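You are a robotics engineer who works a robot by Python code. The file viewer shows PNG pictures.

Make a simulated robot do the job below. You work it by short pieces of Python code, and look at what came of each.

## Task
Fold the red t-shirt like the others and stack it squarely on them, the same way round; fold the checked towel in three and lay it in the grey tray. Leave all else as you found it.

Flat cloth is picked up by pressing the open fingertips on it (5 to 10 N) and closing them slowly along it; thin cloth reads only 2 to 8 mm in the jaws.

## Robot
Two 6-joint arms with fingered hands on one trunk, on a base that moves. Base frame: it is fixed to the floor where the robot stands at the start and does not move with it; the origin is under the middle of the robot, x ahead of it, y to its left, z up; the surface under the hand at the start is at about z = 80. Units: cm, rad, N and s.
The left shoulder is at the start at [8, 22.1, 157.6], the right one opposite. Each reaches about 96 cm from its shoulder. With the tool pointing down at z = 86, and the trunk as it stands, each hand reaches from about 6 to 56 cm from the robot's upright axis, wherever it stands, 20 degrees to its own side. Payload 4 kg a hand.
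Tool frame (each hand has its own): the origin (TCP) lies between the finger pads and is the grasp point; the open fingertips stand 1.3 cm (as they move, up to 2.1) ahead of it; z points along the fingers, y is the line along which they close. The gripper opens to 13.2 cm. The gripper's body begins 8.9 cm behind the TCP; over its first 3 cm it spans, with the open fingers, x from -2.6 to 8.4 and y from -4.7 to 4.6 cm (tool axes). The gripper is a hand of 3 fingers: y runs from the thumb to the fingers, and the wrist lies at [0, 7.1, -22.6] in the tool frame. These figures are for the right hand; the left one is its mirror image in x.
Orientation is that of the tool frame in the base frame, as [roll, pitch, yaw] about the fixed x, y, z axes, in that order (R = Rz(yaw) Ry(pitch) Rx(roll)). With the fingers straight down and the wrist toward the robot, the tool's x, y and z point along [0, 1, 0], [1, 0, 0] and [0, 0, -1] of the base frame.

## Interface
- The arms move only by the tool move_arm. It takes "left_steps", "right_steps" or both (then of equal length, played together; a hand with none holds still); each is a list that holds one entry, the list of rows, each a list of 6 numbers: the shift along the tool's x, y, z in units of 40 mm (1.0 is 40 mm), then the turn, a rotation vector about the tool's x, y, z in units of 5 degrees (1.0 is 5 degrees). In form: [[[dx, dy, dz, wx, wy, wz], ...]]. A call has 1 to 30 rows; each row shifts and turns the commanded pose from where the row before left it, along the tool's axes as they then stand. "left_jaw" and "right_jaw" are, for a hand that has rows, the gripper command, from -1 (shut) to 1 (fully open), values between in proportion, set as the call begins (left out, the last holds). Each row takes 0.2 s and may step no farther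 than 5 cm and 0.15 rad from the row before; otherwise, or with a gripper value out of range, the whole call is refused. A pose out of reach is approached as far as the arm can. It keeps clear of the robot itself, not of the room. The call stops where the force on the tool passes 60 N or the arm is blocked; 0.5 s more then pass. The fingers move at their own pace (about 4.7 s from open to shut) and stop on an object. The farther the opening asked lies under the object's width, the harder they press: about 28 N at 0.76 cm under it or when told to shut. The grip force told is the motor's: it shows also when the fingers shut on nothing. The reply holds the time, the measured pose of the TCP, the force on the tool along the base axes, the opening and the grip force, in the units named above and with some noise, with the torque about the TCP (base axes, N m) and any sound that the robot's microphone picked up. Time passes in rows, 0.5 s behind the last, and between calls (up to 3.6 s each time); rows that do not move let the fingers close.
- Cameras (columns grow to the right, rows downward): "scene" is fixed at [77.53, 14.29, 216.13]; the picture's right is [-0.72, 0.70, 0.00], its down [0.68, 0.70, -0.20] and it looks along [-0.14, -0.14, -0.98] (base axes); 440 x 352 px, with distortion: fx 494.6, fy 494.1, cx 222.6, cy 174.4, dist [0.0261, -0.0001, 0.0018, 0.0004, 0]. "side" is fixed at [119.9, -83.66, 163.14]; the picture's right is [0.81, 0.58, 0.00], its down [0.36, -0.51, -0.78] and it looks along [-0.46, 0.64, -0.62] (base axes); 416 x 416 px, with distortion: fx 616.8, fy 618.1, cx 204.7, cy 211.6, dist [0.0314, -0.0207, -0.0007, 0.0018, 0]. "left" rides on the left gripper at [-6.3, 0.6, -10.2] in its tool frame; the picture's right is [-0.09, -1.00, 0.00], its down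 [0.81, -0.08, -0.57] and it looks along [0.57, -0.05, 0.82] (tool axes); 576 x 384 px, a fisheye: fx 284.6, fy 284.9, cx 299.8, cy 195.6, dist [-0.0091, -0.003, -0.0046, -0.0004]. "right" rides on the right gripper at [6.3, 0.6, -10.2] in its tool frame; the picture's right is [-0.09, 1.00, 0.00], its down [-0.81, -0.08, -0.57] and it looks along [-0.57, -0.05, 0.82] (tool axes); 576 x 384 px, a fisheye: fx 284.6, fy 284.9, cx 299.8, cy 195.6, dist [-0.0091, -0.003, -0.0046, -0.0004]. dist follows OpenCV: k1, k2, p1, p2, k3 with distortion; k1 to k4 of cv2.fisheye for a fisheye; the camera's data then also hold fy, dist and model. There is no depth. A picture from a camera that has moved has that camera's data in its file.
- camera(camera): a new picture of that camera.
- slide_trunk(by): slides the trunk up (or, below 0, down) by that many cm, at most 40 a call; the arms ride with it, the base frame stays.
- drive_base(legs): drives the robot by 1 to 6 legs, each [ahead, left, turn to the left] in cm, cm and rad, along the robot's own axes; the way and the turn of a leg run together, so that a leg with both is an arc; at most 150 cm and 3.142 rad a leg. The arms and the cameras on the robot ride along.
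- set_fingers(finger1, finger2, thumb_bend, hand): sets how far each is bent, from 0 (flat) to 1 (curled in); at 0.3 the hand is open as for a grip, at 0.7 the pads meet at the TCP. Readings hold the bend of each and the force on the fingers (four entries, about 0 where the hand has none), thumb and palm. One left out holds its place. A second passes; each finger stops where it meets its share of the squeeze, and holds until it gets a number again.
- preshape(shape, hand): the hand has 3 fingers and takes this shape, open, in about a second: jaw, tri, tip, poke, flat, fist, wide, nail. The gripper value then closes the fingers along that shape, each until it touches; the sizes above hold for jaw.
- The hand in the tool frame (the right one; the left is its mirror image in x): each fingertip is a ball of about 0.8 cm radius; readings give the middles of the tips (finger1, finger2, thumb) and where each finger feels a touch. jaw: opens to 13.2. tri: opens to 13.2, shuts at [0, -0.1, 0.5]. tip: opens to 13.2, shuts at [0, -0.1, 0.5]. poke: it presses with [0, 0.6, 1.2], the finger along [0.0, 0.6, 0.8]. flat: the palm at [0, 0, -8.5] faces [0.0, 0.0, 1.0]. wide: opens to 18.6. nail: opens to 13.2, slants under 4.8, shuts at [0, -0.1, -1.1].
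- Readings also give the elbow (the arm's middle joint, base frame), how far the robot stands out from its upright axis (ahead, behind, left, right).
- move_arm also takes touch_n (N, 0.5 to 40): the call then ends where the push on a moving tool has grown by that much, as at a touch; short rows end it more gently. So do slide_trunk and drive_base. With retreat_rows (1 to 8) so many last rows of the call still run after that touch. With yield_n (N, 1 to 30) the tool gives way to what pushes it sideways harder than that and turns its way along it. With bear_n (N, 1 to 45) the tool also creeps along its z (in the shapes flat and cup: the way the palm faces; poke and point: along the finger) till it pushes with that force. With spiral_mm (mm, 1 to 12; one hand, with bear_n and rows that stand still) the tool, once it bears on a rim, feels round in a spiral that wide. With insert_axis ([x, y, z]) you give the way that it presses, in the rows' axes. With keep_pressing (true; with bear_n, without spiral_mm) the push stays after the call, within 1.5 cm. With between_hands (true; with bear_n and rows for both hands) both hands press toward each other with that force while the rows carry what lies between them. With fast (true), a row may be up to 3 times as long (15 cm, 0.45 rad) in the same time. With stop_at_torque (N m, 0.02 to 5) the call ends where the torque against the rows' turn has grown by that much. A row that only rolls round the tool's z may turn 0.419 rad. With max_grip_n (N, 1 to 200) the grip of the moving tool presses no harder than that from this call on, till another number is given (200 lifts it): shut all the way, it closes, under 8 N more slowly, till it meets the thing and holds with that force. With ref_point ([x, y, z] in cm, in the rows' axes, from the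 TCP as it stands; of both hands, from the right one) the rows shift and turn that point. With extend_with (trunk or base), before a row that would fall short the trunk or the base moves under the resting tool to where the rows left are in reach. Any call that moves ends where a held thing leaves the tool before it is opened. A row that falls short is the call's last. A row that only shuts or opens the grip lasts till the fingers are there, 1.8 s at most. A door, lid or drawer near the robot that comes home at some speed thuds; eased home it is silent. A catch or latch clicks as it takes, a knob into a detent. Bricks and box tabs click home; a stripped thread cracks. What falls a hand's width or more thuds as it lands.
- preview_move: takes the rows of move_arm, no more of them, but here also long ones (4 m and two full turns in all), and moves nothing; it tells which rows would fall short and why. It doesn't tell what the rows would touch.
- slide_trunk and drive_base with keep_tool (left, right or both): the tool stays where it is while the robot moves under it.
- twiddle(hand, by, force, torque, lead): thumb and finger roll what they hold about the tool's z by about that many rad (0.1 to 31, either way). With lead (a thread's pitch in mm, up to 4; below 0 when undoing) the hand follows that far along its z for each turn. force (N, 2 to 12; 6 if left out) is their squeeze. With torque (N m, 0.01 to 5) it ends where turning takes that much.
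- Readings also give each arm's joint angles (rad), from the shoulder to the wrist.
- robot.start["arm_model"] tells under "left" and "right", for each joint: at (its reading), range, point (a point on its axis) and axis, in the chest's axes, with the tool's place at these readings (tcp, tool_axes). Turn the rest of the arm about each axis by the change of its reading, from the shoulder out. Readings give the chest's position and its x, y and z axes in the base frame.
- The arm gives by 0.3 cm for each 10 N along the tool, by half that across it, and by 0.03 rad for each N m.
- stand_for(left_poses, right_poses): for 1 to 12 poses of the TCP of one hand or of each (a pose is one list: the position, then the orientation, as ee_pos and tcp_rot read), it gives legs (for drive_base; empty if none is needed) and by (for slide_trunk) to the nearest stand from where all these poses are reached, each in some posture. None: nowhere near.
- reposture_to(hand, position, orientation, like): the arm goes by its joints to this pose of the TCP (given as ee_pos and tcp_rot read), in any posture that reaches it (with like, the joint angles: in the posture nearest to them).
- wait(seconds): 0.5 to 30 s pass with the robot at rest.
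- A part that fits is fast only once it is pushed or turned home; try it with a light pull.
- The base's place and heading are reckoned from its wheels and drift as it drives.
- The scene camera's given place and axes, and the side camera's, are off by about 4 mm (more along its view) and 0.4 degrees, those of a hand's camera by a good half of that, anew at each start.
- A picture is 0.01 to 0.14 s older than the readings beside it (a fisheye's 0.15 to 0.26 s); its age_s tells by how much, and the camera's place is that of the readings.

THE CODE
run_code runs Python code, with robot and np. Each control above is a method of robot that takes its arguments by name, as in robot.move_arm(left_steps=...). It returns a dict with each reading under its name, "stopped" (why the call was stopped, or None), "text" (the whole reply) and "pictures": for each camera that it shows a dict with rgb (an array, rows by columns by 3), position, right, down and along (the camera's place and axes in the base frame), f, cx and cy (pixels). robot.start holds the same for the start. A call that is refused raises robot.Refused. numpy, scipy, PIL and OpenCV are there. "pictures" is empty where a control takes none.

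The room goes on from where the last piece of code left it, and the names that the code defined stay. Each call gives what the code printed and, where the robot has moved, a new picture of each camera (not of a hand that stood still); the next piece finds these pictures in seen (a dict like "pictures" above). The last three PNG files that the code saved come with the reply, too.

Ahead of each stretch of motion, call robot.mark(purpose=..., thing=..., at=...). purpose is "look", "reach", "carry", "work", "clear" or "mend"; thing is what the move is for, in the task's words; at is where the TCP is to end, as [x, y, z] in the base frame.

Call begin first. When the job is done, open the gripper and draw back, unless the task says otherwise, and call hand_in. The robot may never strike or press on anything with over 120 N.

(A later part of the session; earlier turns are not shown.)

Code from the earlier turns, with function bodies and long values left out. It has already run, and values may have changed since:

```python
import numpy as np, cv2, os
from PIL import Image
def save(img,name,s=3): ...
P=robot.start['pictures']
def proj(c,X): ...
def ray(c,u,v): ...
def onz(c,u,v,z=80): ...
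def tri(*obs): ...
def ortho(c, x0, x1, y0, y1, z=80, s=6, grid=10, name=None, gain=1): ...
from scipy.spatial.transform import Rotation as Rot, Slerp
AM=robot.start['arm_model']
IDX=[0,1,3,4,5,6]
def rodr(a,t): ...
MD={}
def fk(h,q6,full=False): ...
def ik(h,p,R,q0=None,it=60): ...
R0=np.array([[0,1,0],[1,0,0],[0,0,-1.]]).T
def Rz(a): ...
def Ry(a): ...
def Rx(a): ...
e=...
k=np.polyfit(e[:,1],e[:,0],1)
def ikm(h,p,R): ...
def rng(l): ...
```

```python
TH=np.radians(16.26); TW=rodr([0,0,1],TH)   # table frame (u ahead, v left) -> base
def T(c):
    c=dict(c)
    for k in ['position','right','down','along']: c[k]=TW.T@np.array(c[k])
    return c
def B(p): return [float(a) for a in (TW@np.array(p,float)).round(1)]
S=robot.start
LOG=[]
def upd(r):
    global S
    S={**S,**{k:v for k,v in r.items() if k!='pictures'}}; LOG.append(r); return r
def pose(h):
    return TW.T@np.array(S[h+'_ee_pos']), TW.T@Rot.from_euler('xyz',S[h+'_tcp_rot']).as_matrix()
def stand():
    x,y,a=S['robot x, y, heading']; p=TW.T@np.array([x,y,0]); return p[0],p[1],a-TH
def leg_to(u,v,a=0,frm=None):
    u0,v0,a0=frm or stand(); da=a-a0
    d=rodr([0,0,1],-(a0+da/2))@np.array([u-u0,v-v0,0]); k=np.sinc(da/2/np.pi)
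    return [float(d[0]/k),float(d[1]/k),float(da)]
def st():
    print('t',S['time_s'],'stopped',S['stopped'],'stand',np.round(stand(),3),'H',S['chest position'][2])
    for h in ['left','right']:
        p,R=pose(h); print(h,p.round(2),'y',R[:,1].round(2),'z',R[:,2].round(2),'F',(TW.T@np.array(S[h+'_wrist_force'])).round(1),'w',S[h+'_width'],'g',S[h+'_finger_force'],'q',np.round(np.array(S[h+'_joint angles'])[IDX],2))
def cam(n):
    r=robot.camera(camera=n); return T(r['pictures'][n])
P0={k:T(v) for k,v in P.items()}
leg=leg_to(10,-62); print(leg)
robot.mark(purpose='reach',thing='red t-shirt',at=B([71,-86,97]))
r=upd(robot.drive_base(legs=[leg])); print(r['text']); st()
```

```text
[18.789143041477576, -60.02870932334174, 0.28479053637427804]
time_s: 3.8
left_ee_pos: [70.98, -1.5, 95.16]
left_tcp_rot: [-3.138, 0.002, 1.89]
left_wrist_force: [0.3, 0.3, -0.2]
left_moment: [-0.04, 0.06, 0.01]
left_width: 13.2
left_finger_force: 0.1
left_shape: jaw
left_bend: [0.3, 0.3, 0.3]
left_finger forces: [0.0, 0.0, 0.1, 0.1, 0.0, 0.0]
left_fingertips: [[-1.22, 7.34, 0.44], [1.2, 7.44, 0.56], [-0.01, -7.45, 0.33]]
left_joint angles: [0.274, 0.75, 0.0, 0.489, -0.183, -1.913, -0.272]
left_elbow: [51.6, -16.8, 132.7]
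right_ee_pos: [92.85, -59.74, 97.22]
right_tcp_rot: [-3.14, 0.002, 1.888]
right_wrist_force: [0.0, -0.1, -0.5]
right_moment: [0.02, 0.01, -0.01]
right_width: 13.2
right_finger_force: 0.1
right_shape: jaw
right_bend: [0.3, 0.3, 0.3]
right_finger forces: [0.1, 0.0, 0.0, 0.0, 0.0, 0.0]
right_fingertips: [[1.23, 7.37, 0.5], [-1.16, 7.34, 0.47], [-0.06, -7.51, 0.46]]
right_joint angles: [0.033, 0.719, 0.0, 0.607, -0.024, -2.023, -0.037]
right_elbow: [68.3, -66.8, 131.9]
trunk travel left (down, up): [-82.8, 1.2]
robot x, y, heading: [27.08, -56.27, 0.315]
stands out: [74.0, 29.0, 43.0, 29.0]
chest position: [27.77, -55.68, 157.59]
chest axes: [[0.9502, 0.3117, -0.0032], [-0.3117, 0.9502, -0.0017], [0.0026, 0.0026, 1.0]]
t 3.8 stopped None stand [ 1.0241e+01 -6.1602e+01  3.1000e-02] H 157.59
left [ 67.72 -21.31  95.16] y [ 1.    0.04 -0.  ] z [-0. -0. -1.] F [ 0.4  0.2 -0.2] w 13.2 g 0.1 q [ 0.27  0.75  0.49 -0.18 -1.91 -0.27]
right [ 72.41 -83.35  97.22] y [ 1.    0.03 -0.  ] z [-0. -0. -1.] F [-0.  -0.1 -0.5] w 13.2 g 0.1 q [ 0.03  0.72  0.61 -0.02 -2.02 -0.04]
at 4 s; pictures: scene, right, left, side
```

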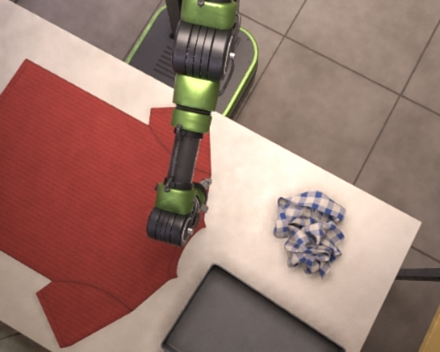

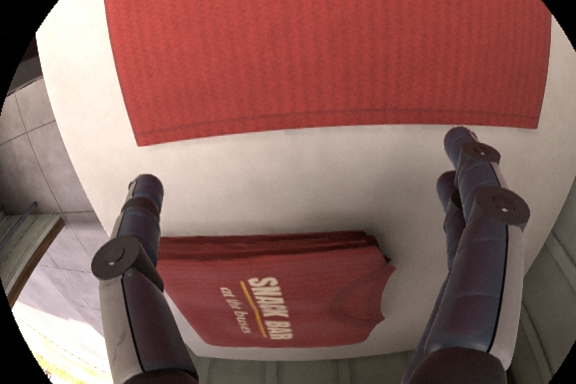

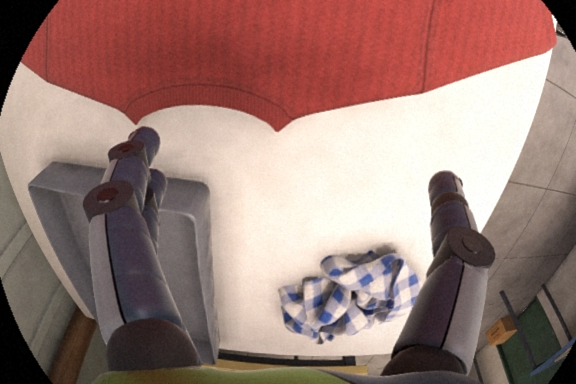

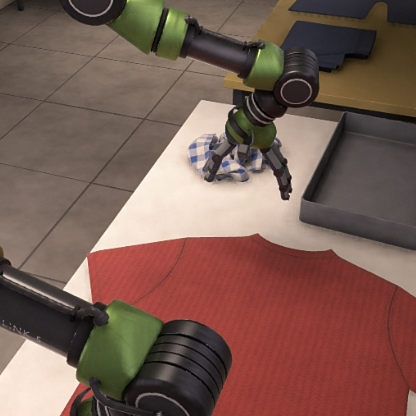

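```python
P1={k:T(v) for k,v in seen.items()}
save(P1['right']['rgb'][200:384,130:440],'a.png',4.4)
ortho(P1['right'],35,120,-145,-65,z=80,s=12,grid=5,name='b.png',gain=1.2)
a=ortho(P1['scene'],30,125,-95,0,s=7);b=ortho(P1['left'],30,125,-45,45,s=7)
Image.fromarray(np.hstack([b,a])).save('c.png')
```

```text
at 4 s; pictures: a.png, b.png, c.png
```

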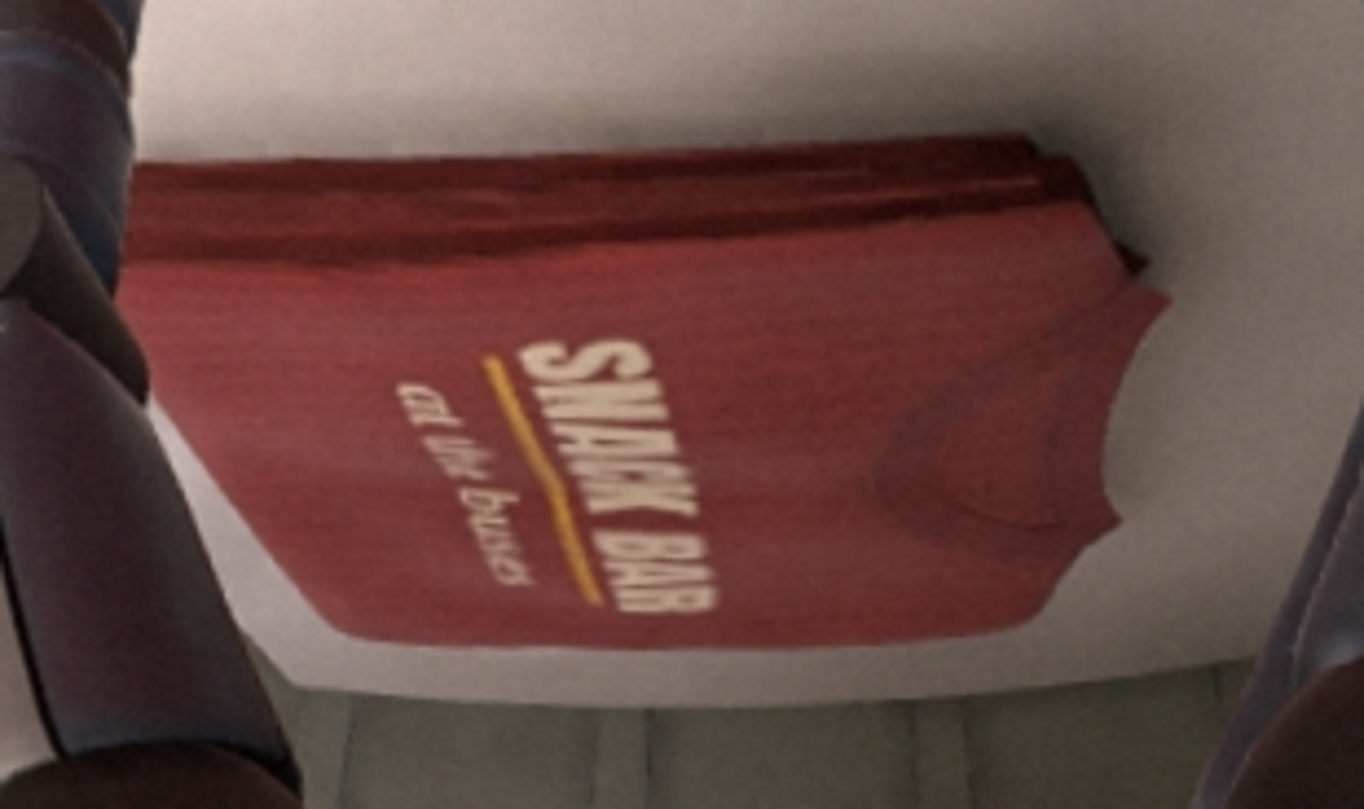

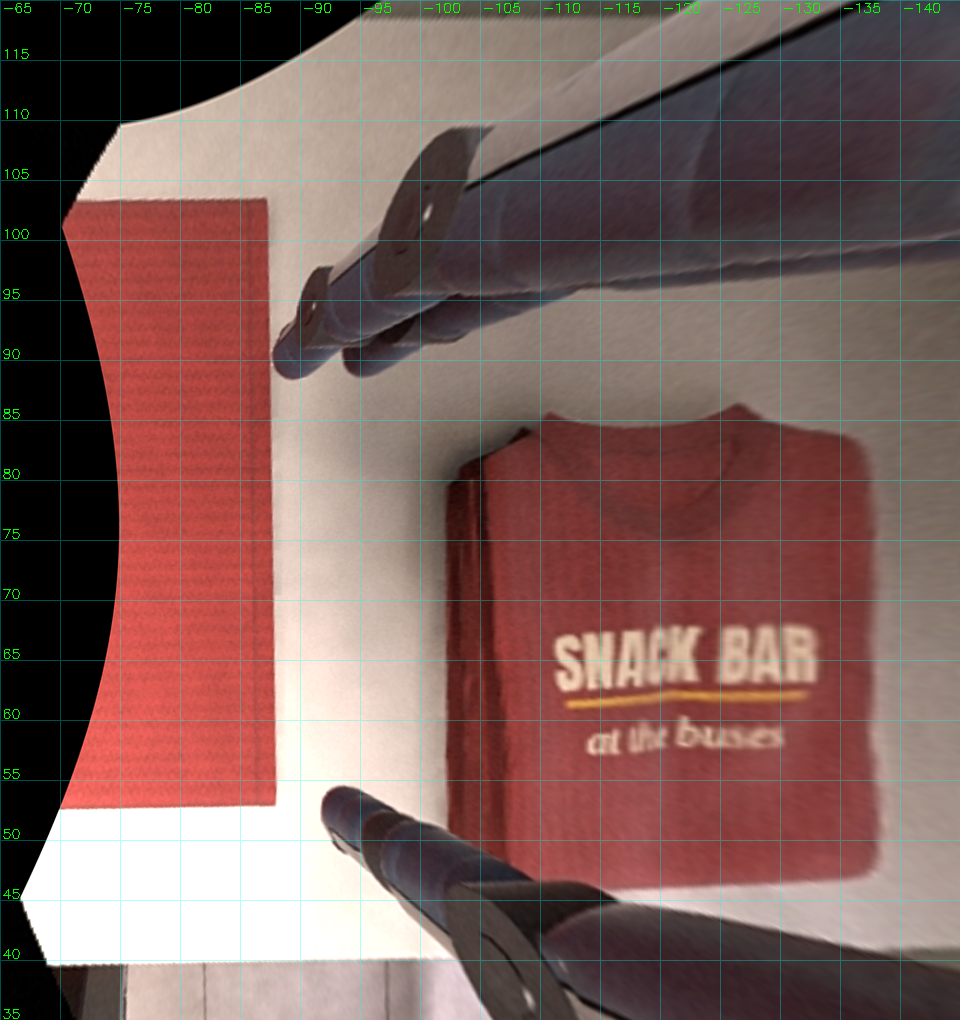

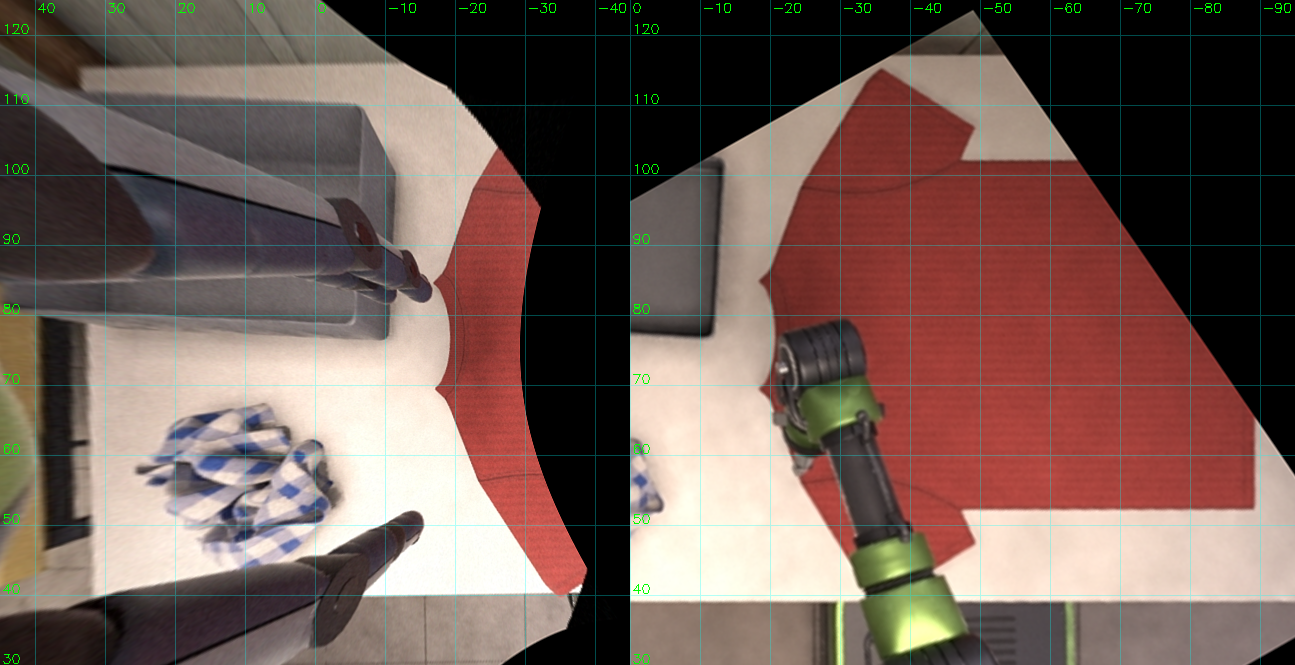

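```python
def ori(yaw,tilt=0,tdir=0):
    # tool down, turned by yaw; fingers then leaned by tilt toward azimuth tdir (table frame, degrees)
    return Rz(tdir)@Ry(-tilt)@Rz(-tdir)@Rz(yaw)@R0
def chest(stn=None,H=None):
    if stn is None:
        C=TW.T@np.array(S['chest axes']).T; U,_,V=np.linalg.svd(C); C=U@V; c=TW.T@np.array(S['chest position'])
    else:
        C=rodr([0,0,1],stn[2]); c=np.array([stn[0],stn[1],S['chest position'][2]])+C@[0.7,0.2,0]
    if H is not None: c=np.array([c[0],c[1],H])
    return c,C
def qnow(h): return np.array(S[h+'_joint angles'])[IDX]
def track(h,poses,q0=None,stn=None,H=None):
    c,C=chest(stn,H); q=qnow(h) if q0 is None else q0; Q=[];E=[]
    for p,R in poses:
        q,e=ik(h,C.T@(p-c),C.T@R,q); Q.append(q);E.append(e)
    return np.array(Q),np.array(E)
def caps(h,q,stn=None,H=None):
    c,C=chest(stn,H); p,R,pts,ax=fk(h,q,True); W=lambda x:C@x+c
    sg=1 if h=='right' else -1
    return [(W(pts[1]),W(pts[2]),6.0),(W(pts[2]),W(pts[4]),4.8),(W(pts[4]-2.5*ax[4]),W(pts[4]+2.5*ax[4]),5.2),(W(pts[4]),W(p+R@[0,0,-13]),4.6),(W(p+R@[0,0,-10]),W(p),2.8),(W(p+R@[sg*3,.6,-11]),W(p+R@[sg*6.5,.6,-11]),2.0)]
def segd(a,b,c,d):
    t=np.linspace(0,1,14)[:,None]; return np.linalg.norm((a+(b-a)*t)[:,None]-(c+(d-c)*t)[None],axis=2).min()
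def gap(ql,qr,stn=None,H=None):
    return min(segd(a,b,c,d)-r-s for a,b,r in caps('left',ql,stn,H) for c,d,s in caps('right',qr,stn,H))
from scipy.interpolate import PchipInterpolator, CubicSpline
def ease(n,k=.6):
    t=np.arange(1,n+1)/n; return (1-k)*t+k*(.5-.5*np.cos(np.pi*t))
def path(keys,n,ts=None,k=.6):
    # keys: rows of [u,v,z,yaw,tilt,tdir]; the first is the start
    K=np.array([list(a)+[0]*(6-len(a)) for a in keys],float)
    if ts is None:
        d=np.maximum(np.linalg.norm(np.diff(K[:,:3],axis=0),axis=1),np.linalg.norm(np.diff(K[:,3:5],axis=0),axis=1)*.55)+1e-3
        ts=np.r_[0,np.cumsum(d)]/d.sum()
    f=PchipInterpolator(ts,K)
    return [(a[:3],ori(*a[3:])) for a in f(ease(n,k))]
def rows(h,poses,start=None):
    p,R=start or pose(h); out=[]
    for p2,R2 in poses:
        out.append([float(x) for x in np.r_[R.T@(p2-p)/4,np.degrees(Rot.from_matrix(R.T@R2).as_rotvec())/5]]); p,R=p2,R2
    return out
def check(L=None,R=None,stn=None,H=None,q0=(None,None),v=True):
    o={}
    for h,ps,q in (('left',L,q0[0]),('right',R,q0[1])):
        if ps is None: continue
        Q,E=track(h,ps,q,stn,H); o[h]=Q
        mg=np.minimum(Q-MD[h]['lo'],MD[h]['hi']-Q).min(0)
        el=min(caps(h,x,stn,H)[0][1][2] for x in Q)
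        rw=np.array(rows(h,ps,None if q is None else ps[0]))
        if v: print(h,'err',E.max().round(2),'margin',mg.round(2),'maxdq',np.abs(np.diff(Q,axis=0)).max().round(2) if len(Q)>1 else 0,'elbow z',round(el),'qend',Q[-1].round(2),'step',(np.linalg.norm(rw[:,:3],axis=1).max()*4).round(1),np.radians(np.linalg.norm(rw[:,3:],axis=1).max()*5).round(3))
    n=len(next(iter(o.values())))
    QL=o.get('left',[qnow('left')]*n);QR=o.get('right',[qnow('right')]*n)
    if v: print('gap',round(min(gap(a,b,stn,H) for a,b in zip(QL,QR)),1))
    return QL[-1],QR[-1]
for sg in (1,-1):
    print('--- sign',sg)
    L=path([[67.7,-21.3,95.2,2],[29,-35,104,sg*168]],28,k=.3); R=path([[72.4,-83.4,97.2,2],[55,-86,106,-sg*168]],28,k=.3)
    q=check(L,R)
    print('A');L=path([[42,-37,81,sg*168],[63,-37,96,sg*168,10,180],[85,-37,82,sg*168,20,180]],20);R=path([[55,-86,81,-sg*168],[63,-86,88,-sg*168,10,180],[72,-86,82,-sg*168,20,180]],20)
    check(L,R,stn=(18,-62,0),H=135,q0=q)
    print('B');L=path([[112,-37,81,sg*168],[91,-37,96,sg*168,10,0],[70,-37,82,sg*168,20,0]],20);R=path([[99,-86,81,-sg*168],[91,-86,88,-sg*168,10,0],[82,-86,82,-sg*168,20,0]],20)
    check(L,R,stn=(35,-62,0),H=135,q0=q)
```

```text
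--- sign 1
left err 6.74 margin [1.   0.25 0.12 2.15 0.   1.09] maxdq 1.03 elbow z 120 qend [ 0.87 -0.9   2.44  0.65 -1.26  1.91] step 1.8 0.121
right err 2.9 margin [1.62 0.94 0.43 2.14 0.   0.21] maxdq 0.24 elbow z 120 qend [ 0.18 -0.21  2.14  0.24 -1.27  2.79] step 0.8 0.124
gap 15.1
A
left err 0.01 margin [1.46 0.37 0.01 2.43 0.16 0.07] maxdq 0.15 elbow z 97 qend [ 0.07  0.65  0.96  0.16 -1.3   2.87] step 3.0 0.044
right err 0.01 margin [1.67 0.73 0.3  2.55 0.38 0.09] maxdq 0.08 elbow z 97 qend [ 0.08  0.26  1.59  0.16 -1.52  2.9 ] step 1.3 0.044
gap 23.0
B
left err 0.01 margin [1.54 0.46 0.17 2.21 0.6  0.13] maxdq 0.16 elbow z 97 qend [ 0.32 -0.69  2.29  0.65 -0.72  2.28] step 3.0 0.023
right err 0.02 margin [1.72 0.79 0.44 2.49 0.8  0.16] maxdq 0.06 elbow z 97 qend [ 0.14 -0.36  2.1   0.38 -0.76  2.63] step 1.3 0.023
gap 25.9
--- sign -1
left err 1.26 margin [1.6  0.17 0.11 2.15 0.   0.  ] maxdq 0.17 elbow z 120 qend [ 0.1  -0.98  2.45 -0.14 -0.78 -3.  ] step 1.8 0.124
right err 2.38 margin [1.78 0.93 0.42 2.15 0.   0.02] maxdq 0.18 elbow z 120 qend [ 0.08 -0.22  2.15 -0.11 -1.24 -2.98] step 0.8 0.121
gap 30.6
A
left err 0.95 margin [1.77 0.34 0.01 2.65 0.18 0.  ] maxdq 0.16 elbow z 97 qend [ 0.02  0.65  0.97 -0.13 -1.29 -2.96] step 3.0 0.044
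right err 0.01 margin [1.78 0.73 0.29 2.73 0.39 0.  ] maxdq 0.08 elbow z 97 qend [ 0.01  0.25  1.6  -0.13 -1.51 -2.98] step 1.3 0.044
gap 30.9
B
left err 0.0 margin [1.76 0.44 0.16 2.71 0.61 0.02] maxdq 0.15 elbow z 97 qend [ 0.1  -0.71  2.29 -0.09 -0.55 -2.96] step 3.0 0.023
right err 0.02 margin [1.84 0.79 0.44 2.69 0.82 0.06] maxdq 0.06 elbow z 97 qend [ 0.02 -0.36  2.11 -0.17 -0.72 -2.86] step 1.3 0.023
gap 31.4
at 4 s; pictures: none, as the robot has not moved
```

```python
def jpath(h,pts,Rend,n,qseed,stn=None,H=None,k=.5,start=None,q0=None):
    # position on a spline, orientation as the joints would turn it
    c,C=chest(stn,H); p0,Rs=start or pose(h); q0=qnow(h) if q0 is None else q0
    q1,e=ik(h,C.T@(np.array(pts[-1])-c),C.T@Rend,qseed,100); assert e<.1,(h,e,q1)
    K=np.array([p0]+list(pts),float); d=np.linalg.norm(np.diff(K,axis=0),axis=1)+1e-3
    f=PchipInterpolator(np.r_[0,np.cumsum(d)]/d.sum(),K)
    dR=Rot.from_matrix(Rs@(C@fk(h,q0)[1]).T).as_rotvec()
    out=[(f(t),Rot.from_rotvec(dR*(1-t)).as_matrix()@C@fk(h,q0+(q1-q0)*t)[1]) for t in ease(n,k)]
    out[-1]=(np.array(pts[-1],float),Rend)
    return out
def jaw(w): return float(np.clip(w/13.2*2-1,-1,1))
def go(L=None,R=None,lj=None,rj=None,quiet=False,**kw):
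    a={}
    if L is not None: a['left_steps']=[rows('left',L)]
    if R is not None: a['right_steps']=[rows('right',R)]
    if lj is not None: a['left_jaw']=lj
    if rj is not None: a['right_jaw']=rj
    r=upd(robot.move_arm(**a,**kw))
    extra=[l for l in r['text'].split('\n') if not l.startswith(('left_','right_','time_s','trunk travel','robot x','stands out','chest '))]
    if extra: print('>>',extra)
    if not quiet: st()
    return r
def pics(r): return {k:T(v) for k,v in r['pictures'].items()}
L1=path([[*pose('left')[0],2],[55,-25,99,8,8,0]],6,k=.3); R1=path([[*pose('right')[0],2],[59,-89,101,-2,8,0]],6,k=.3)
q=check(L1,R1)
L2=jpath('left',[[29,-36,97]],ori(168),24,[.8,-.7,2.3,.6,-1.2,2],start=L1[-1],q0=q[0],k=.25)
R2=jpath('right',[[42,-86,97]],ori(-168),24,[.2,-.2,2.1,.2,-1.2,2.8],start=R1[-1],q0=q[1],k=.25)
check(L2,R2,q0=q)
for a in (L2,R2): print([tuple(R[:,2].round(2)) for p,R in a[::4]])
```

```text
left err 5.1 margin [1.54 1.17 0.69 2.68 0.   2.7 ] maxdq 0.34 elbow z 120 qend [ 0.33  0.02  1.66 -0.11 -2.01 -0.28] step 2.6 0.033
right err 10.96 margin [1.7  1.21 0.   2.81 0.   2.9 ] maxdq 0.21 elbow z 132 qend [ 0.17  0.95  0.03 -0.05 -1.96 -0.11] step 2.9 0.03
gap 32.2
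left err 4.66 margin [1.1  0.28 0.33 2.18 0.   1.01] maxdq 0.15 elbow z 120 qend [ 0.77 -0.88  2.23  0.68 -1.05  1.87] step 1.3 0.14
right err 23.79 margin [1.21 1.22 0.   1.99 0.06 0.49] maxdq 0.28 elbow z 130 qend [ 0.65  0.63  0.03  0.87 -1.29  1.82] step 0.8 0.147
gap 26.6
[(np.float64(0.17), np.float64(0.03), np.float64(-0.99)), (np.float64(0.24), np.float64(0.2), np.float64(-0.95)), (np.float64(0.22), np.float64(0.35), np.float64(-0.91)), (np.float64(0.1), np.float64(0.41), np.float64(-0.91)), (np.float64(-0.01), np.float64(0.33), np.float64(-0.95)), (np.float64(-0.04), np.float64(0.14), np.float64(-0.99))]
[(np.float64(0.17), np.float64(-0.05), np.float64(-0.98)), (np.float64(0.27), np.float64(-0.25), np.float64(-0.93)), (np.float64(0.24), np.float64(-0.44), np.float64(-0.87)), (np.float64(0.1), np.float64(-0.5), np.float64(-0.86)), (np.float64(-0.03), np.float64(-0.39), np.float64(-0.92)), (np.float64(-0.06), np.float64(-0.17), np.float64(-0.98))]
at 4 s; pictures: none, as the robot has not moved
```

```python
L1=path([[*pose('left')[0],2],[57,-25,96,8,22,0]],6,k=.3); R1=path([[*pose('right')[0],2],[64,-90,98,-2,24,0]],6,k=.3)
q=check(L1,R1)
L2=jpath('left',[[29,-36,97]],ori(168),24,[.8,-.7,2.3,.6,-1.2,2],start=L1[-1],q0=q[0],k=.25)
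R2=jpath('right',[[42,-86,97]],ori(-168),24,[.2,-.2,2.1,.2,-1.2,2.8],start=R1[-1],q0=q[1],k=.25)
check(L2,R2,q0=q)
for h,a,qq in (('left',L2,q[0]),('right',R2,q[1])): print(np.c_[track(h,a,qq)][::3].round(2))
```

```text
left err 0.93 margin [1.52 1.2  0.73 2.69 0.   2.71] maxdq 0.23 elbow z 120 qend [ 0.35  0.05  1.61 -0.03 -1.98 -0.27] step 2.2 0.076
right err 1.9 margin [1.67 1.27 0.66 2.83 0.   2.86] maxdq 0.29 elbow z 121 qend [ 0.2   0.12  1.58 -0.02 -1.98 -0.14] step 2.1 0.081
gap 32.2
left err 0.01 margin [1.1  0.28 0.34 2.18 0.04 1.05] maxdq 0.14 elbow z 120 qend [ 0.77 -0.88  2.23  0.68 -1.05  1.87] step 1.4 0.138
right err 0.0 margin [1.57 0.56 0.44 2.49 0.05 0.46] maxdq 0.15 elbow z 120 qend [ 0.3  -0.59  2.13  0.37 -0.94  2.54] step 1.1 0.144
gap 9.6
[[ 0.35  0.01  1.65 -0.01 -1.96 -0.18  0.  ]
 [ 0.33 -0.13  1.79  0.09 -1.89  0.12  0.  ]
 [ 0.31 -0.26  1.91  0.18 -1.78  0.47  0.  ]
 [ 0.27 -0.39  2.01  0.26 -1.62  0.86  0.  ]
 [ 0.24 -0.51  2.09  0.33 -1.43  1.26  0.  ]
 [ 0.24 -0.62  2.15  0.38 -1.25  1.61  0.  ]
 [ 0.32 -0.72  2.2   0.44 -1.1   1.87  0.  ]
 [ 0.52 -0.82  2.22  0.56 -1.01  1.95  0.01]]
[[ 0.19  0.08  1.62 -0.01 -1.96 -0.04  0.  ]
 [ 0.14 -0.04  1.74  0.04 -1.86  0.31  0.  ]
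 [ 0.08 -0.14  1.83  0.09 -1.72  0.73  0.  ]
 [ 0.02 -0.22  1.89  0.12 -1.56  1.17  0.  ]
 [-0.01 -0.29  1.95  0.13 -1.4   1.6   0.  ]
 [ 0.   -0.36  2.01  0.15 -1.26  1.98  0.  ]
 [ 0.07 -0.44  2.07  0.19 -1.12  2.29  0.  ]
 [ 0.19 -0.53  2.11  0.28 -1.    2.48  0.  ]]
at 4 s; pictures: none, as the robot has not moved
```

```python
def colgap(h,q):
    p,R,pts,ax=fk(h,q,True); t=np.linspace(0.35,1,8)[:,None]
    X=np.vstack([pts[1]+(pts[2]-pts[1])*t,pts[2]+(pts[4]-pts[2])*(1-t)])+[.6,0,0]
    return np.hypot(np.maximum(X[:,0]+6.5,0),np.maximum(np.abs(X[:,1])-12.5,0)).min()-5.8
_check=check
def check(L=None,R=None,stn=None,H=None,q0=(None,None),v=True):
    o=_check(L,R,stn,H,q0,v)
    if v: print('column',[round(min(colgap(h,x) for x in track(h,ps,q,stn,H)[0]),1) for h,ps,q in (('left',L,q0[0]),('right',R,q0[1])) if ps is not None])
    return o
L1=path([[*pose('left')[0],2],[58,-25,95,8,24,0]],6,k=.3); R1=path([[*pose('right')[0],2],[65,-90,97,-2,28,0]],6,k=.3)
q=check(L1,R1)
L2=jpath('left',[[42,-37,91],[31,-43,86]],ori(150),24,[.1,-.7,2.3,.2,-1.2,2.5],start=L1[-1],q0=q[0],k=.25)
R2=jpath('right',[[50,-87,97]],ori(-165),24,[.2,-.2,2.1,.2,-1.2,2.8],start=R1[-1],q0=q[1],k=.25)
q2=check(L2,R2,q0=q)
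pv=robot.preview_move(left_steps=[rows('left',L1+L2)],right_steps=[rows('right',R1+R2)]); print(pv['text'])
for stn,H in (((14,-57,0),140),((12,-57,0),138)):
    L=path([[42,-37,81,162],[63,-37,96,162,8,180],[85,-37,82,162,15,180]],20);R=path([[55,-86,81,-170],[63,-86,88,-170,8,180],[72,-86,82,-170,15,180]],20)
    check(L,R,stn=stn,H=H,q0=q2)
```

```text
left err 0.24 margin [1.52 1.21 0.72 2.69 0.   2.72] maxdq 0.24 elbow z 120 qend [ 0.35  0.06  1.57 -0.02 -1.91 -0.27] step 2.0 0.083
right err 1.34 margin [1.66 1.25 0.69 2.83 0.   2.86] maxdq 0.28 elbow z 121 qend [ 0.2   0.1   1.56 -0.01 -1.88 -0.14] step 1.9 0.095
gap 32.2
column [np.float64(13.7), np.float64(14.2)]
left err 0.01 margin [1.53 0.43 0.65 2.29 0.12 0.73] maxdq 0.14 elbow z 120 qend [-0.1  -0.72  1.84  0.58 -0.55  2.27] step 1.6 0.127
right err 0.0 margin [1.6  0.79 0.57 2.5  0.15 0.45] maxdq 0.14 elbow z 120 qend [ 0.27 -0.36  2.    0.37 -1.03  2.56] step 0.7 0.141
gap 30.5
column [np.float64(3.5), np.float64(3.0)]
left hand would fall short: row 2, 3, 4 (row 2: joint 5 at its end (1 is at the shoulder); short by 1.0 cm and 0.035 rad; another posture of the arm reaches the last pose; with extend_with the robot looks for a place from which the rows are in reach)
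right hand would fall short: row 1, 2, 3, 4, 5, 6, 7, 8, 9, 10, 11, 12, 13, 14, 15, 16 (row 1: joint 5 at its end (1 is at the shoulder); short by 1.3 cm and 0.07 rad; another posture of the arm reaches the last pose; with extend_with the robot looks for a place from which the rows are in reach)
left fingertips at the last pose, as now bent (base frame): [[34.8, -29.9, 85.6], [34.2, -32.2, 85.6], [48.9, -34.6, 85.7]]
right fingertips at the last pose, as now bent (base frame): [[66.5, -74.6, 96.5], [65.3, -72.5, 96.5], [78.6, -65.8, 96.7]]
left err 0.02 margin [1.81 0.48 0.21 2.62 0.37 0.09] maxdq 0.22 elbow z 102 qend [-0.    0.8   0.54  0.25 -0.95  2.75] step 3.0 0.036
right err 0.02 margin [1.55 0.86 0.54 2.49 0.58 0.2 ] maxdq 0.06 elbow z 102 qend [ 0.17  0.31  1.37  0.19 -1.28  2.8 ] step 1.3 0.036
gap 31.4
column [np.float64(3.8), np.float64(5.1)]
left err 0.01 margin [1.81 0.54 0.2  2.6  0.32 0.08] maxdq 0.32 elbow z 100 qend [-0.    0.94  0.33  0.26 -0.88  2.73] step 3.0 0.036
right err 0.02 margin [1.57 0.92 0.53 2.51 0.53 0.18] maxdq 0.06 elbow z 100 qend [ 0.16  0.37  1.34  0.18 -1.31  2.81] step 1.3 0.036
gap 32.0
column [np.float64(3.8), np.float64(7.0)]
at 4 s; pictures: scene, side
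```

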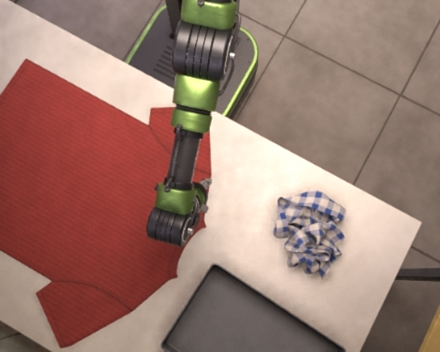

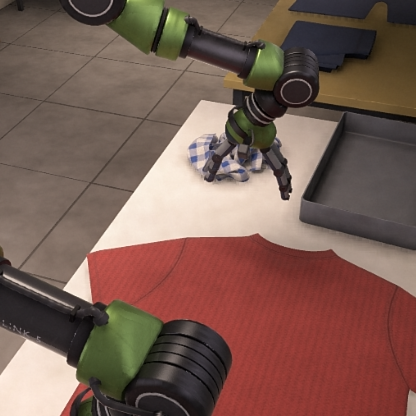

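```python
def qpath(h,q1,n,q0=None,start=None,k=.3,stn=None,H=None):
    c,C=chest(stn,H); q0=qnow(h) if q0 is None else q0; p0,Rs=start or pose(h)
    pa,Ra=fk(h,q0); dp=p0-(C@pa+c); dR=Rot.from_matrix(Rs@(C@Ra).T).as_rotvec(); out=[]
    for t in ease(n,k):
        p,R=fk(h,q0+(np.array(q1)-q0)*t); out.append((C@p+c+dp*(1-t),Rot.from_rotvec(dR*(1-t)).as_matrix()@C@R))
    return out
def prev(L=None,R=None):
    a={}
    if L is not None: a['left_steps']=[rows('left',L)]
    if R is not None: a['right_steps']=[rows('right',R)]
    print([l for l in robot.preview_move(**a)['text'].split('\n') if 'fingertips' not in l])
qL=np.array([.3,.12,1.42,0,-1.78,0]); qR=np.array([.2,.16,1.42,0,-1.78,-.1])
L1=qpath('left',qL,6);R1=qpath('right',qR,6); print(L1[-1][0].round(1),R1[-1][0].round(1),R1[-1][1][:,2].round(2))
q=check(L1,R1)
L2=jpath('left',[[42,-37,90],[31,-43,86]],ori(150),24,[.1,-.7,2.3,.2,-1.2,2.5],start=L1[-1],q0=q[0],k=.25)
R2=jpath('right',[[50,-87,97]],ori(-165),24,[.2,-.2,2.1,.2,-1.2,2.8],start=R1[-1],q0=q[1],k=.25)
q2=check(L2,R2,q0=q); prev(L1+L2,R1+R2)
```

```text
[ 61.2 -24.   92.6] [ 67.2 -90.3  94.6] [ 0.48 -0.02 -0.88]
left err 0.02 margin [1.57 1.27 0.51 2.71 0.14 2.77] maxdq 0.19 elbow z 121 qend [ 0.3   0.12  1.42  0.   -1.78 -0.  ] step 1.8 0.106
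right err 0.01 margin [1.67 1.31 0.63 2.84 0.04 2.9 ] maxdq 0.17 elbow z 121 qend [ 0.2   0.16  1.42 -0.   -1.78 -0.1 ] step 1.9 0.098
gap 32.2
column [np.float64(14.4), np.float64(14.9)]
left err 0.01 margin [1.58 0.43 0.67 2.28 0.25 0.73] maxdq 0.12 elbow z 120 qend [-0.1  -0.72  1.84  0.58 -0.55  2.27] step 1.7 0.116
right err 0.0 margin [1.6  0.79 0.57 2.5  0.25 0.45] maxdq 0.14 elbow z 120 qend [ 0.27 -0.36  2.    0.37 -1.03  2.56] step 0.8 0.139
gap 31.1
column [np.float64(4.1), np.float64(3.0)]
['every row is in reach']
at 4 s; pictures: scene, side
```

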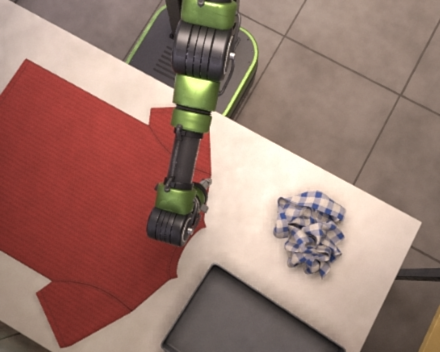

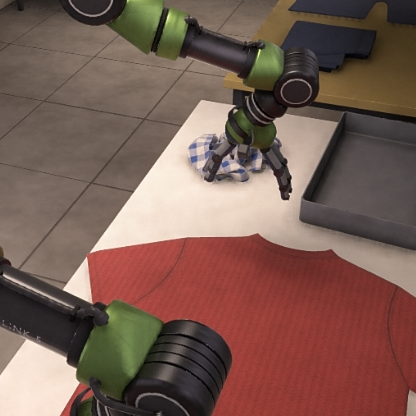

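```python
robot.mark(purpose='reach',thing='red t-shirt, near sleeve and hem corner',at=B([50,-87,97]))
r=go(L1,R1,quiet=True); P2=pics(r); P2['right']=cam('right')
L2=jpath('left',[[42,-37,90],[31,-43,86]],ori(150),24,[.1,-.7,2.3,.2,-1.2,2.5],k=.25)
R2=jpath('right',[[50,-87,97]],ori(-165),24,[.2,-.2,2.1,.2,-1.2,2.8],k=.25)
r=go(L2,R2,lj=jaw(4),rj=jaw(4)); print(S['left_fingertips'],S['right_fingertips'])
save(P2['right']['rgb'],'a.png',2.3)
```

```text
>> ["left joints allow a turn about the tool's z of: [2.793, -2.793]", "right joints allow a turn about the tool's z of: [2.967, -2.793]"]
>> ["left joints allow a turn about the tool's z of: [5.76, 0.0]", "right joints allow a turn about the tool's z of: [0.175, -1.571]"]
t 12.4 stopped None stand [ 1.0248e+01 -6.1614e+01  3.1000e-02] H 157.59
left [ 31.08 -42.93  85.89] y [-0.86  0.5   0.  ] z [-0.  0. -1.] F [0.2 0.4 0.1] w 4.0 g 0.1 q [-0.07 -0.72  1.84  0.61 -0.56  2.22]
right [ 50.05 -87.06  96.99] y [-0.97 -0.26  0.  ] z [-0. -0. -1.] F [ 0.1 -0.2  0.4] w 3.98 g 0.0 q [ 0.26 -0.36  2.    0.36 -1.03  2.56]
[[-1.17, 2.83, 0.56], [1.21, 2.81, 0.52], [0.03, -2.9, 0.41]] [[1.19, 2.82, 0.51], [-1.16, 2.79, 0.44], [0.02, -2.94, 0.36]]
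at 12 s; pictures: scene, right, left, side, a.png
```

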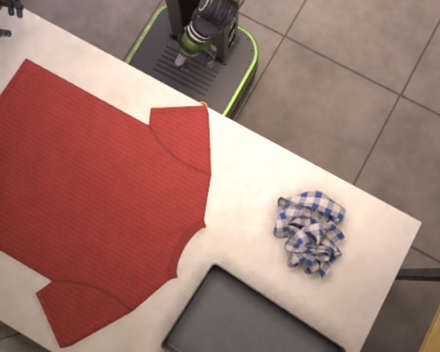

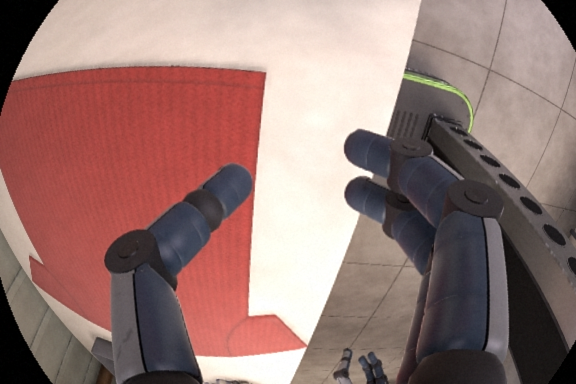

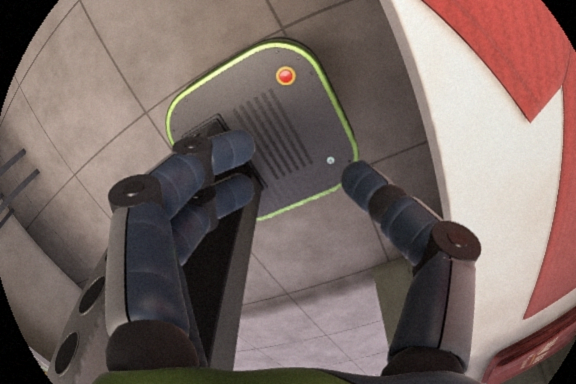

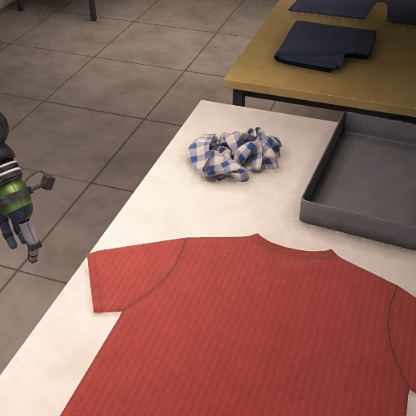

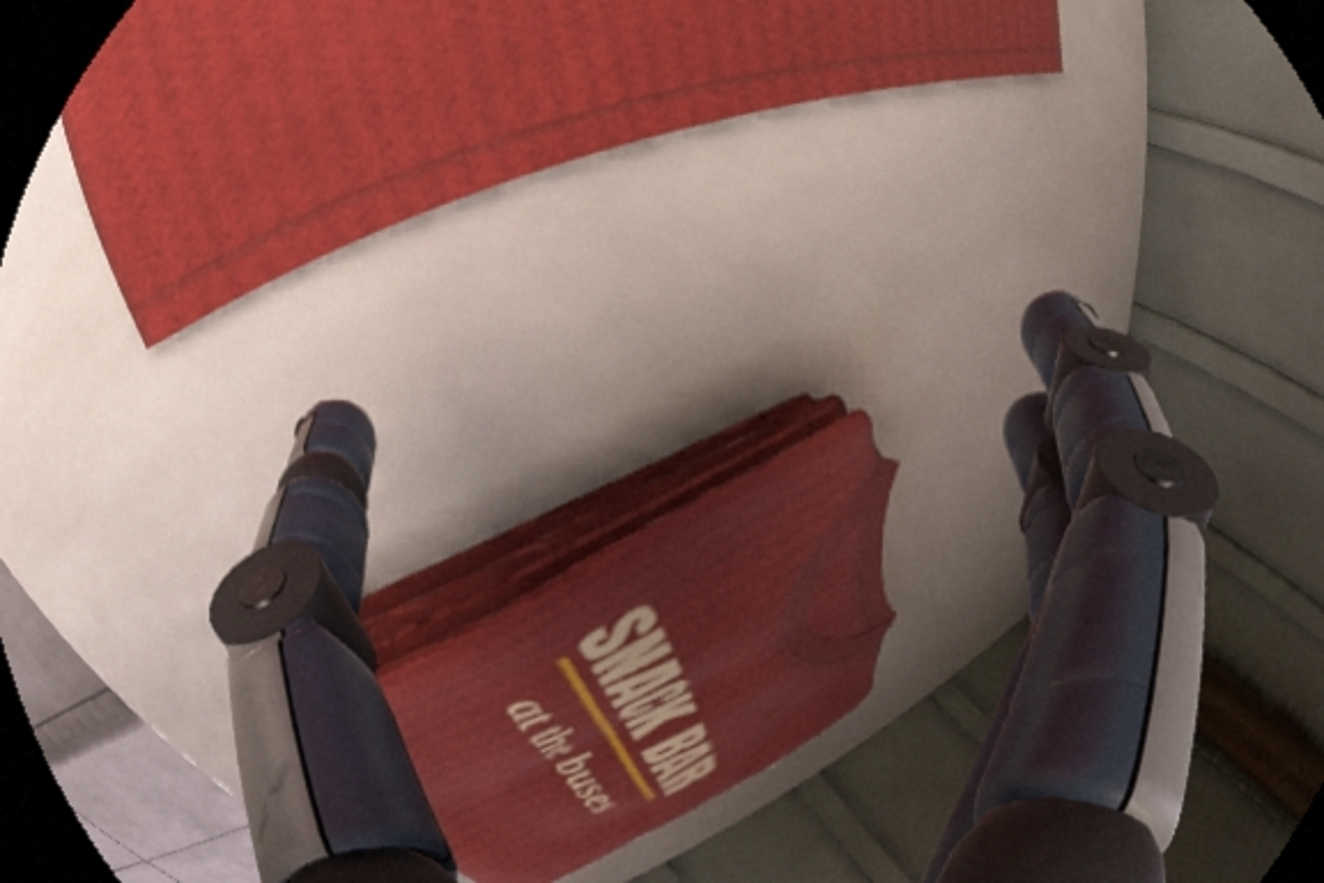

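```python
P3={k:T(v) for k,v in seen.items()}
ortho(P3['left'],-20,100,-200,0,z=0,s=6,name='a.png',gain=1.5)
c1=P1['right'];c2=P2['right']
def a1(x,y): return (c1,130+x/4.4-.39,200+y/4.4-.39)
def a2(x,y): return (c2,x/2.3-.28,y/2.3-.28)
for n,p,q in [('tipL',(1171,301),(899,461)),('tipR',(1121,521),(896,615)),('line0',(490,358),(560,659)),('line1',(596,604),(652,798)),('cornerL',(1090,205),(864,412)),('cornerR',(1035,618),(872,685)),('botL',(1025,135),(806,395))]:
    print(n,tri(a1(*p),a2(*q)))
a=ortho(c1,40,95,-140,-95,z=83,s=14,grid=5,gain=1.4);b=ortho(c2,40,95,-140,-95,z=83,s=14,grid=5,gain=1.4)
Image.fromarray(np.hstack([a,b])).save('b.png')
a=ortho(P3['right'],30,75,-95,-60,z=80.2,s=16,grid=5);b=ortho(P3['left'],30,75,-60,-25,z=80.2,s=16,grid=5)
Image.fromarray(np.hstack([b,a])).save('c.png')
```

```text
tipL (array([  84.53, -107.94,   82.25]), array([0.06, 0.06]))
tipR (array([  85.4 , -122.98,   81.98]), array([0.05, 0.05]))
line0 (array([  62.74, -107.75,   83.48]), array([0., 0.]))
line1 (array([  63.55, -124.6 ,   83.73]), array([0.02, 0.02]))
cornerL (array([  80.9 , -102.31,   83.2 ]), array([0.07, 0.07]))
cornerR (array([  82.06, -127.65,   83.69]), array([0.15, 0.15]))
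botL (array([  79.45, -102.05,   80.34]), array([0.04, 0.04]))
at 12 s; pictures: a.png, b.png, c.png
```

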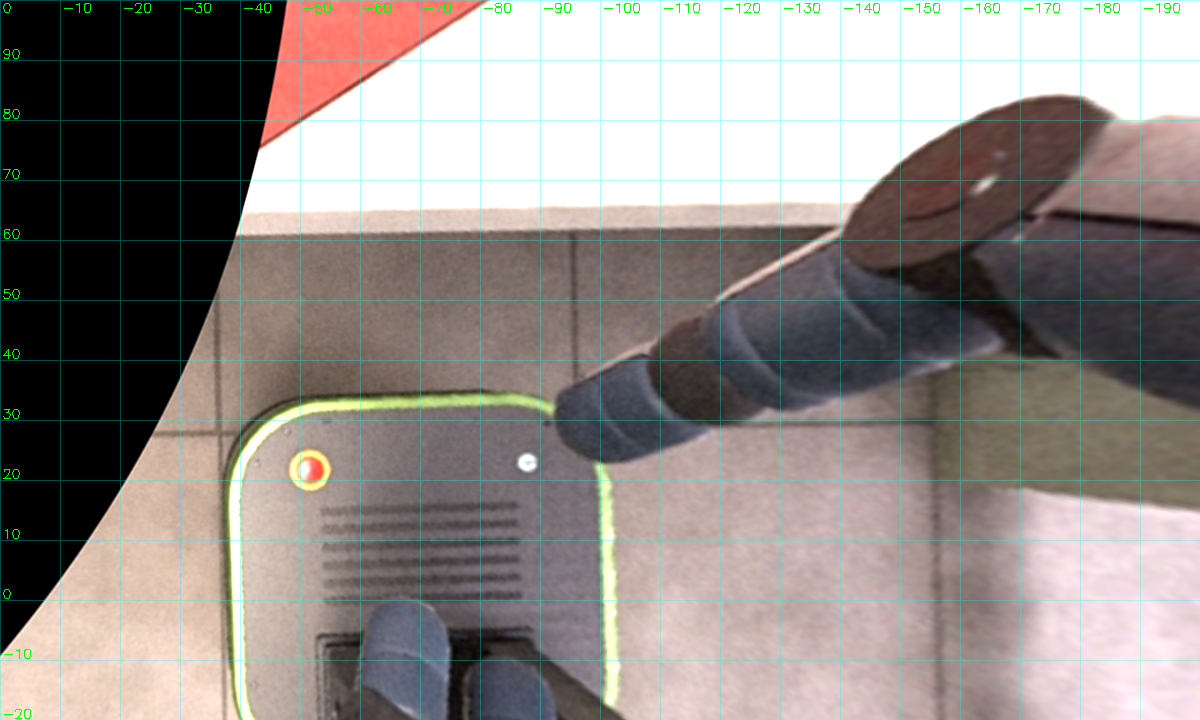

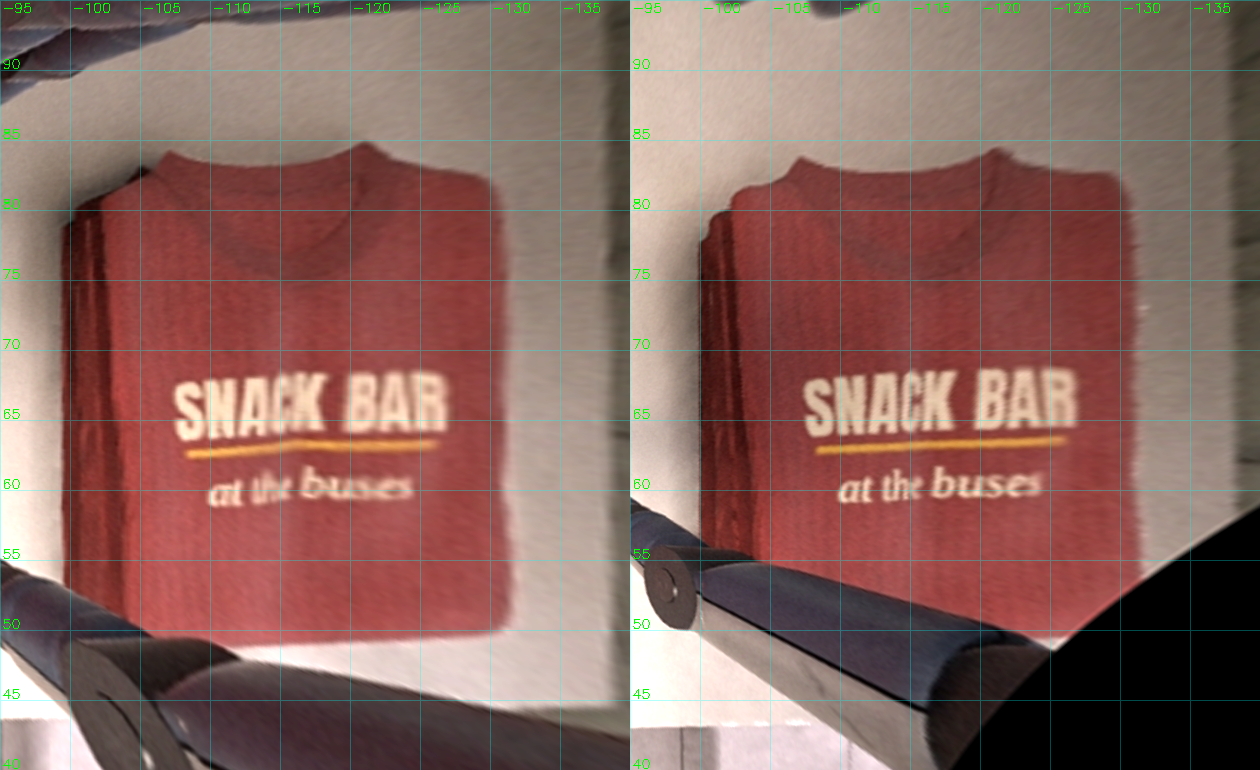

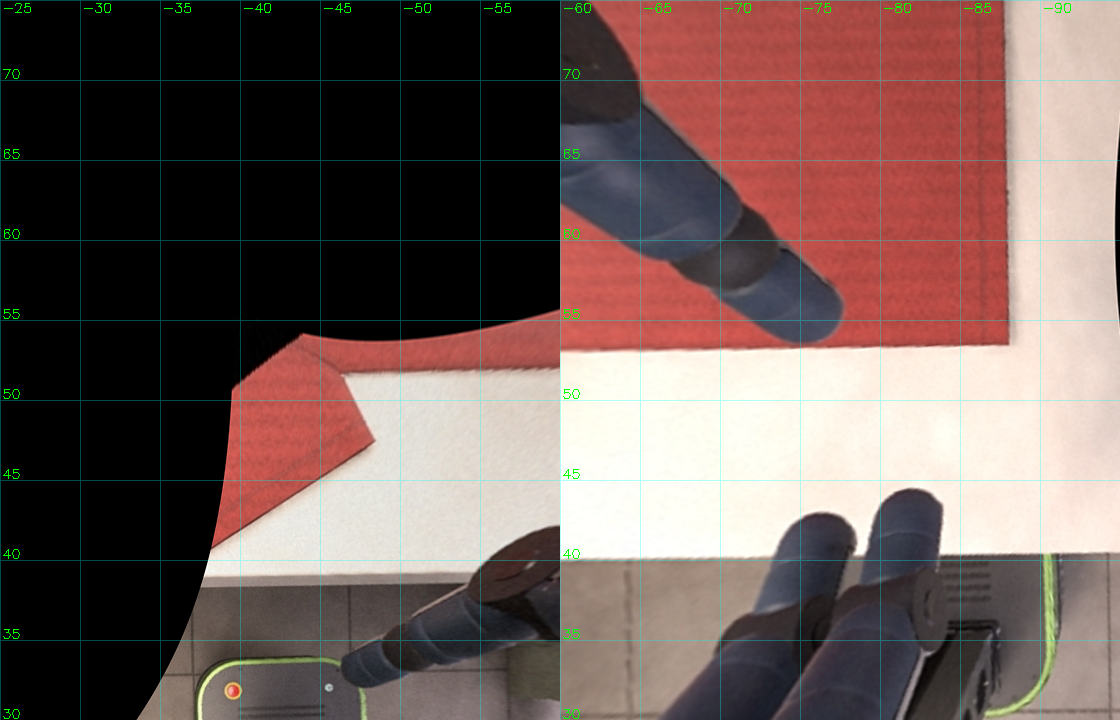

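```python
# table frame = scene camera's frame; correct for wheel drift with TH and OFF
TW0=rodr([0,0,1],np.radians(16.26)); OFF=np.zeros(3)
def refit(dth,pO,pT):
    # the point seen at pO (present table frame) is truly at pT; table axes are turned by dth degrees
    global TH,TW,OFF
    b=TW@(np.array([pO[0],pO[1],0.])+OFF); TH+=np.radians(dth); TW=rodr([0,0,1],TH); OFF=TW.T@b-np.array([pT[0],pT[1],0.])
def T(c):
    c=dict(c); fixed=c['model']!='fisheye'; W=TW0 if fixed else TW
    for k in ['position','right','down','along']: c[k]=W.T@np.array(c[k])
    if not fixed: c['position']=c['position']-OFF
    return c
def B(p): return [float(a) for a in (TW@(np.array(p,float)+OFF)).round(1)]
def pose(h): return TW.T@np.array(S[h+'_ee_pos'])-OFF, TW.T@Rot.from_euler('xyz',S[h+'_tcp_rot']).as_matrix()
def stand():
    x,y,a=S['robot x, y, heading']; p=TW.T@np.array([x,y,0])-OFF; return p[0],p[1],a-TH
def chest(stn=None,H=None):
    if stn is None:
        C=TW.T@np.array(S['chest axes']).T; U,_,V=np.linalg.svd(C); C=U@V; c=TW.T@np.array(S['chest position'])-OFF
    else:
        C=rodr([0,0,1],stn[2]); c=np.array([stn[0],stn[1],S['chest position'][2]])+C@[0.7,0.2,0]
    if H is not None: c=np.array([c[0],c[1],H])
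    return c,C
np.set_printoptions(suppress=True,linewidth=150)
refit(0.8,(53.2,-88.0),(52.3,-89.2)); st()
stn=(15,-58,0)
L=path([[43.4,-36.6,81,163],[63,-37,96,163,8,180],[81,-37,82,163,15,180]],20);R=path([[55,-86,81,-172],[63,-86,88,-172,8,180],[72,-86,82,-172,15,180]],20)
check(L,R,stn=stn,H=143.6,q0=(qnow('left'),qnow('right')))
robot.mark(purpose='reach',thing='red t-shirt, near sleeve and hem corner',at=B([55,-86,83]))
r=upd(robot.drive_base(legs=[leg_to(15,-58.5,0)])); st()
```

```text
t 12.4 stopped None stand [  9.721 -62.217   0.017] H 157.59
left [ 30.81 -43.83  85.89] y [-0.86  0.52  0.  ] z [-0.  0. -1.] F [0.2 0.4 0.1] w 4.0 g 0.1 q [-0.07 -0.72  1.84  0.61 -0.56  2.22]
right [ 49.16 -88.21  96.99] y [-0.97 -0.25  0.  ] z [-0. -0. -1.] F [ 0.1 -0.2  0.4] w 3.98 g 0.0 q [ 0.26 -0.36  2.    0.36 -1.03  2.56]
left err 0.01 margin [1.79 0.5  0.29 2.54 0.47 0.12] maxdq 0.14 elbow z 106 qend [ 0.01  0.59  0.83  0.23 -1.02  2.78] step 2.8 0.034
right err 0.02 margin [1.58 0.83 0.6  2.51 0.68 0.16] maxdq 0.06 elbow z 106 qend [ 0.15  0.28  1.31  0.16 -1.18  2.84] step 1.3 0.036
gap 30.1
column [np.float64(2.1), np.float64(4.1)]
t 14.1 stopped None stand [ 15.717 -58.325   0.001] H 157.59
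left [ 36.8  -40.19  85.8 ] y [-0.85  0.53  0.  ] z [-0. -0. -1.] F [-0.2  0.4 -0.2] w 4.0 g 0.1 q [-0.07 -0.72  1.84  0.61 -0.56  2.22]
right [ 54.38 -84.88  96.94] y [-0.97 -0.23  0.01] z [-0. -0. -1.] F [-0.1 -0.3  0. ] w 3.98 g 0.1 q [ 0.26 -0.36  2.    0.36 -1.03  2.56]
at 14 s; pictures: scene, right, left, side
```

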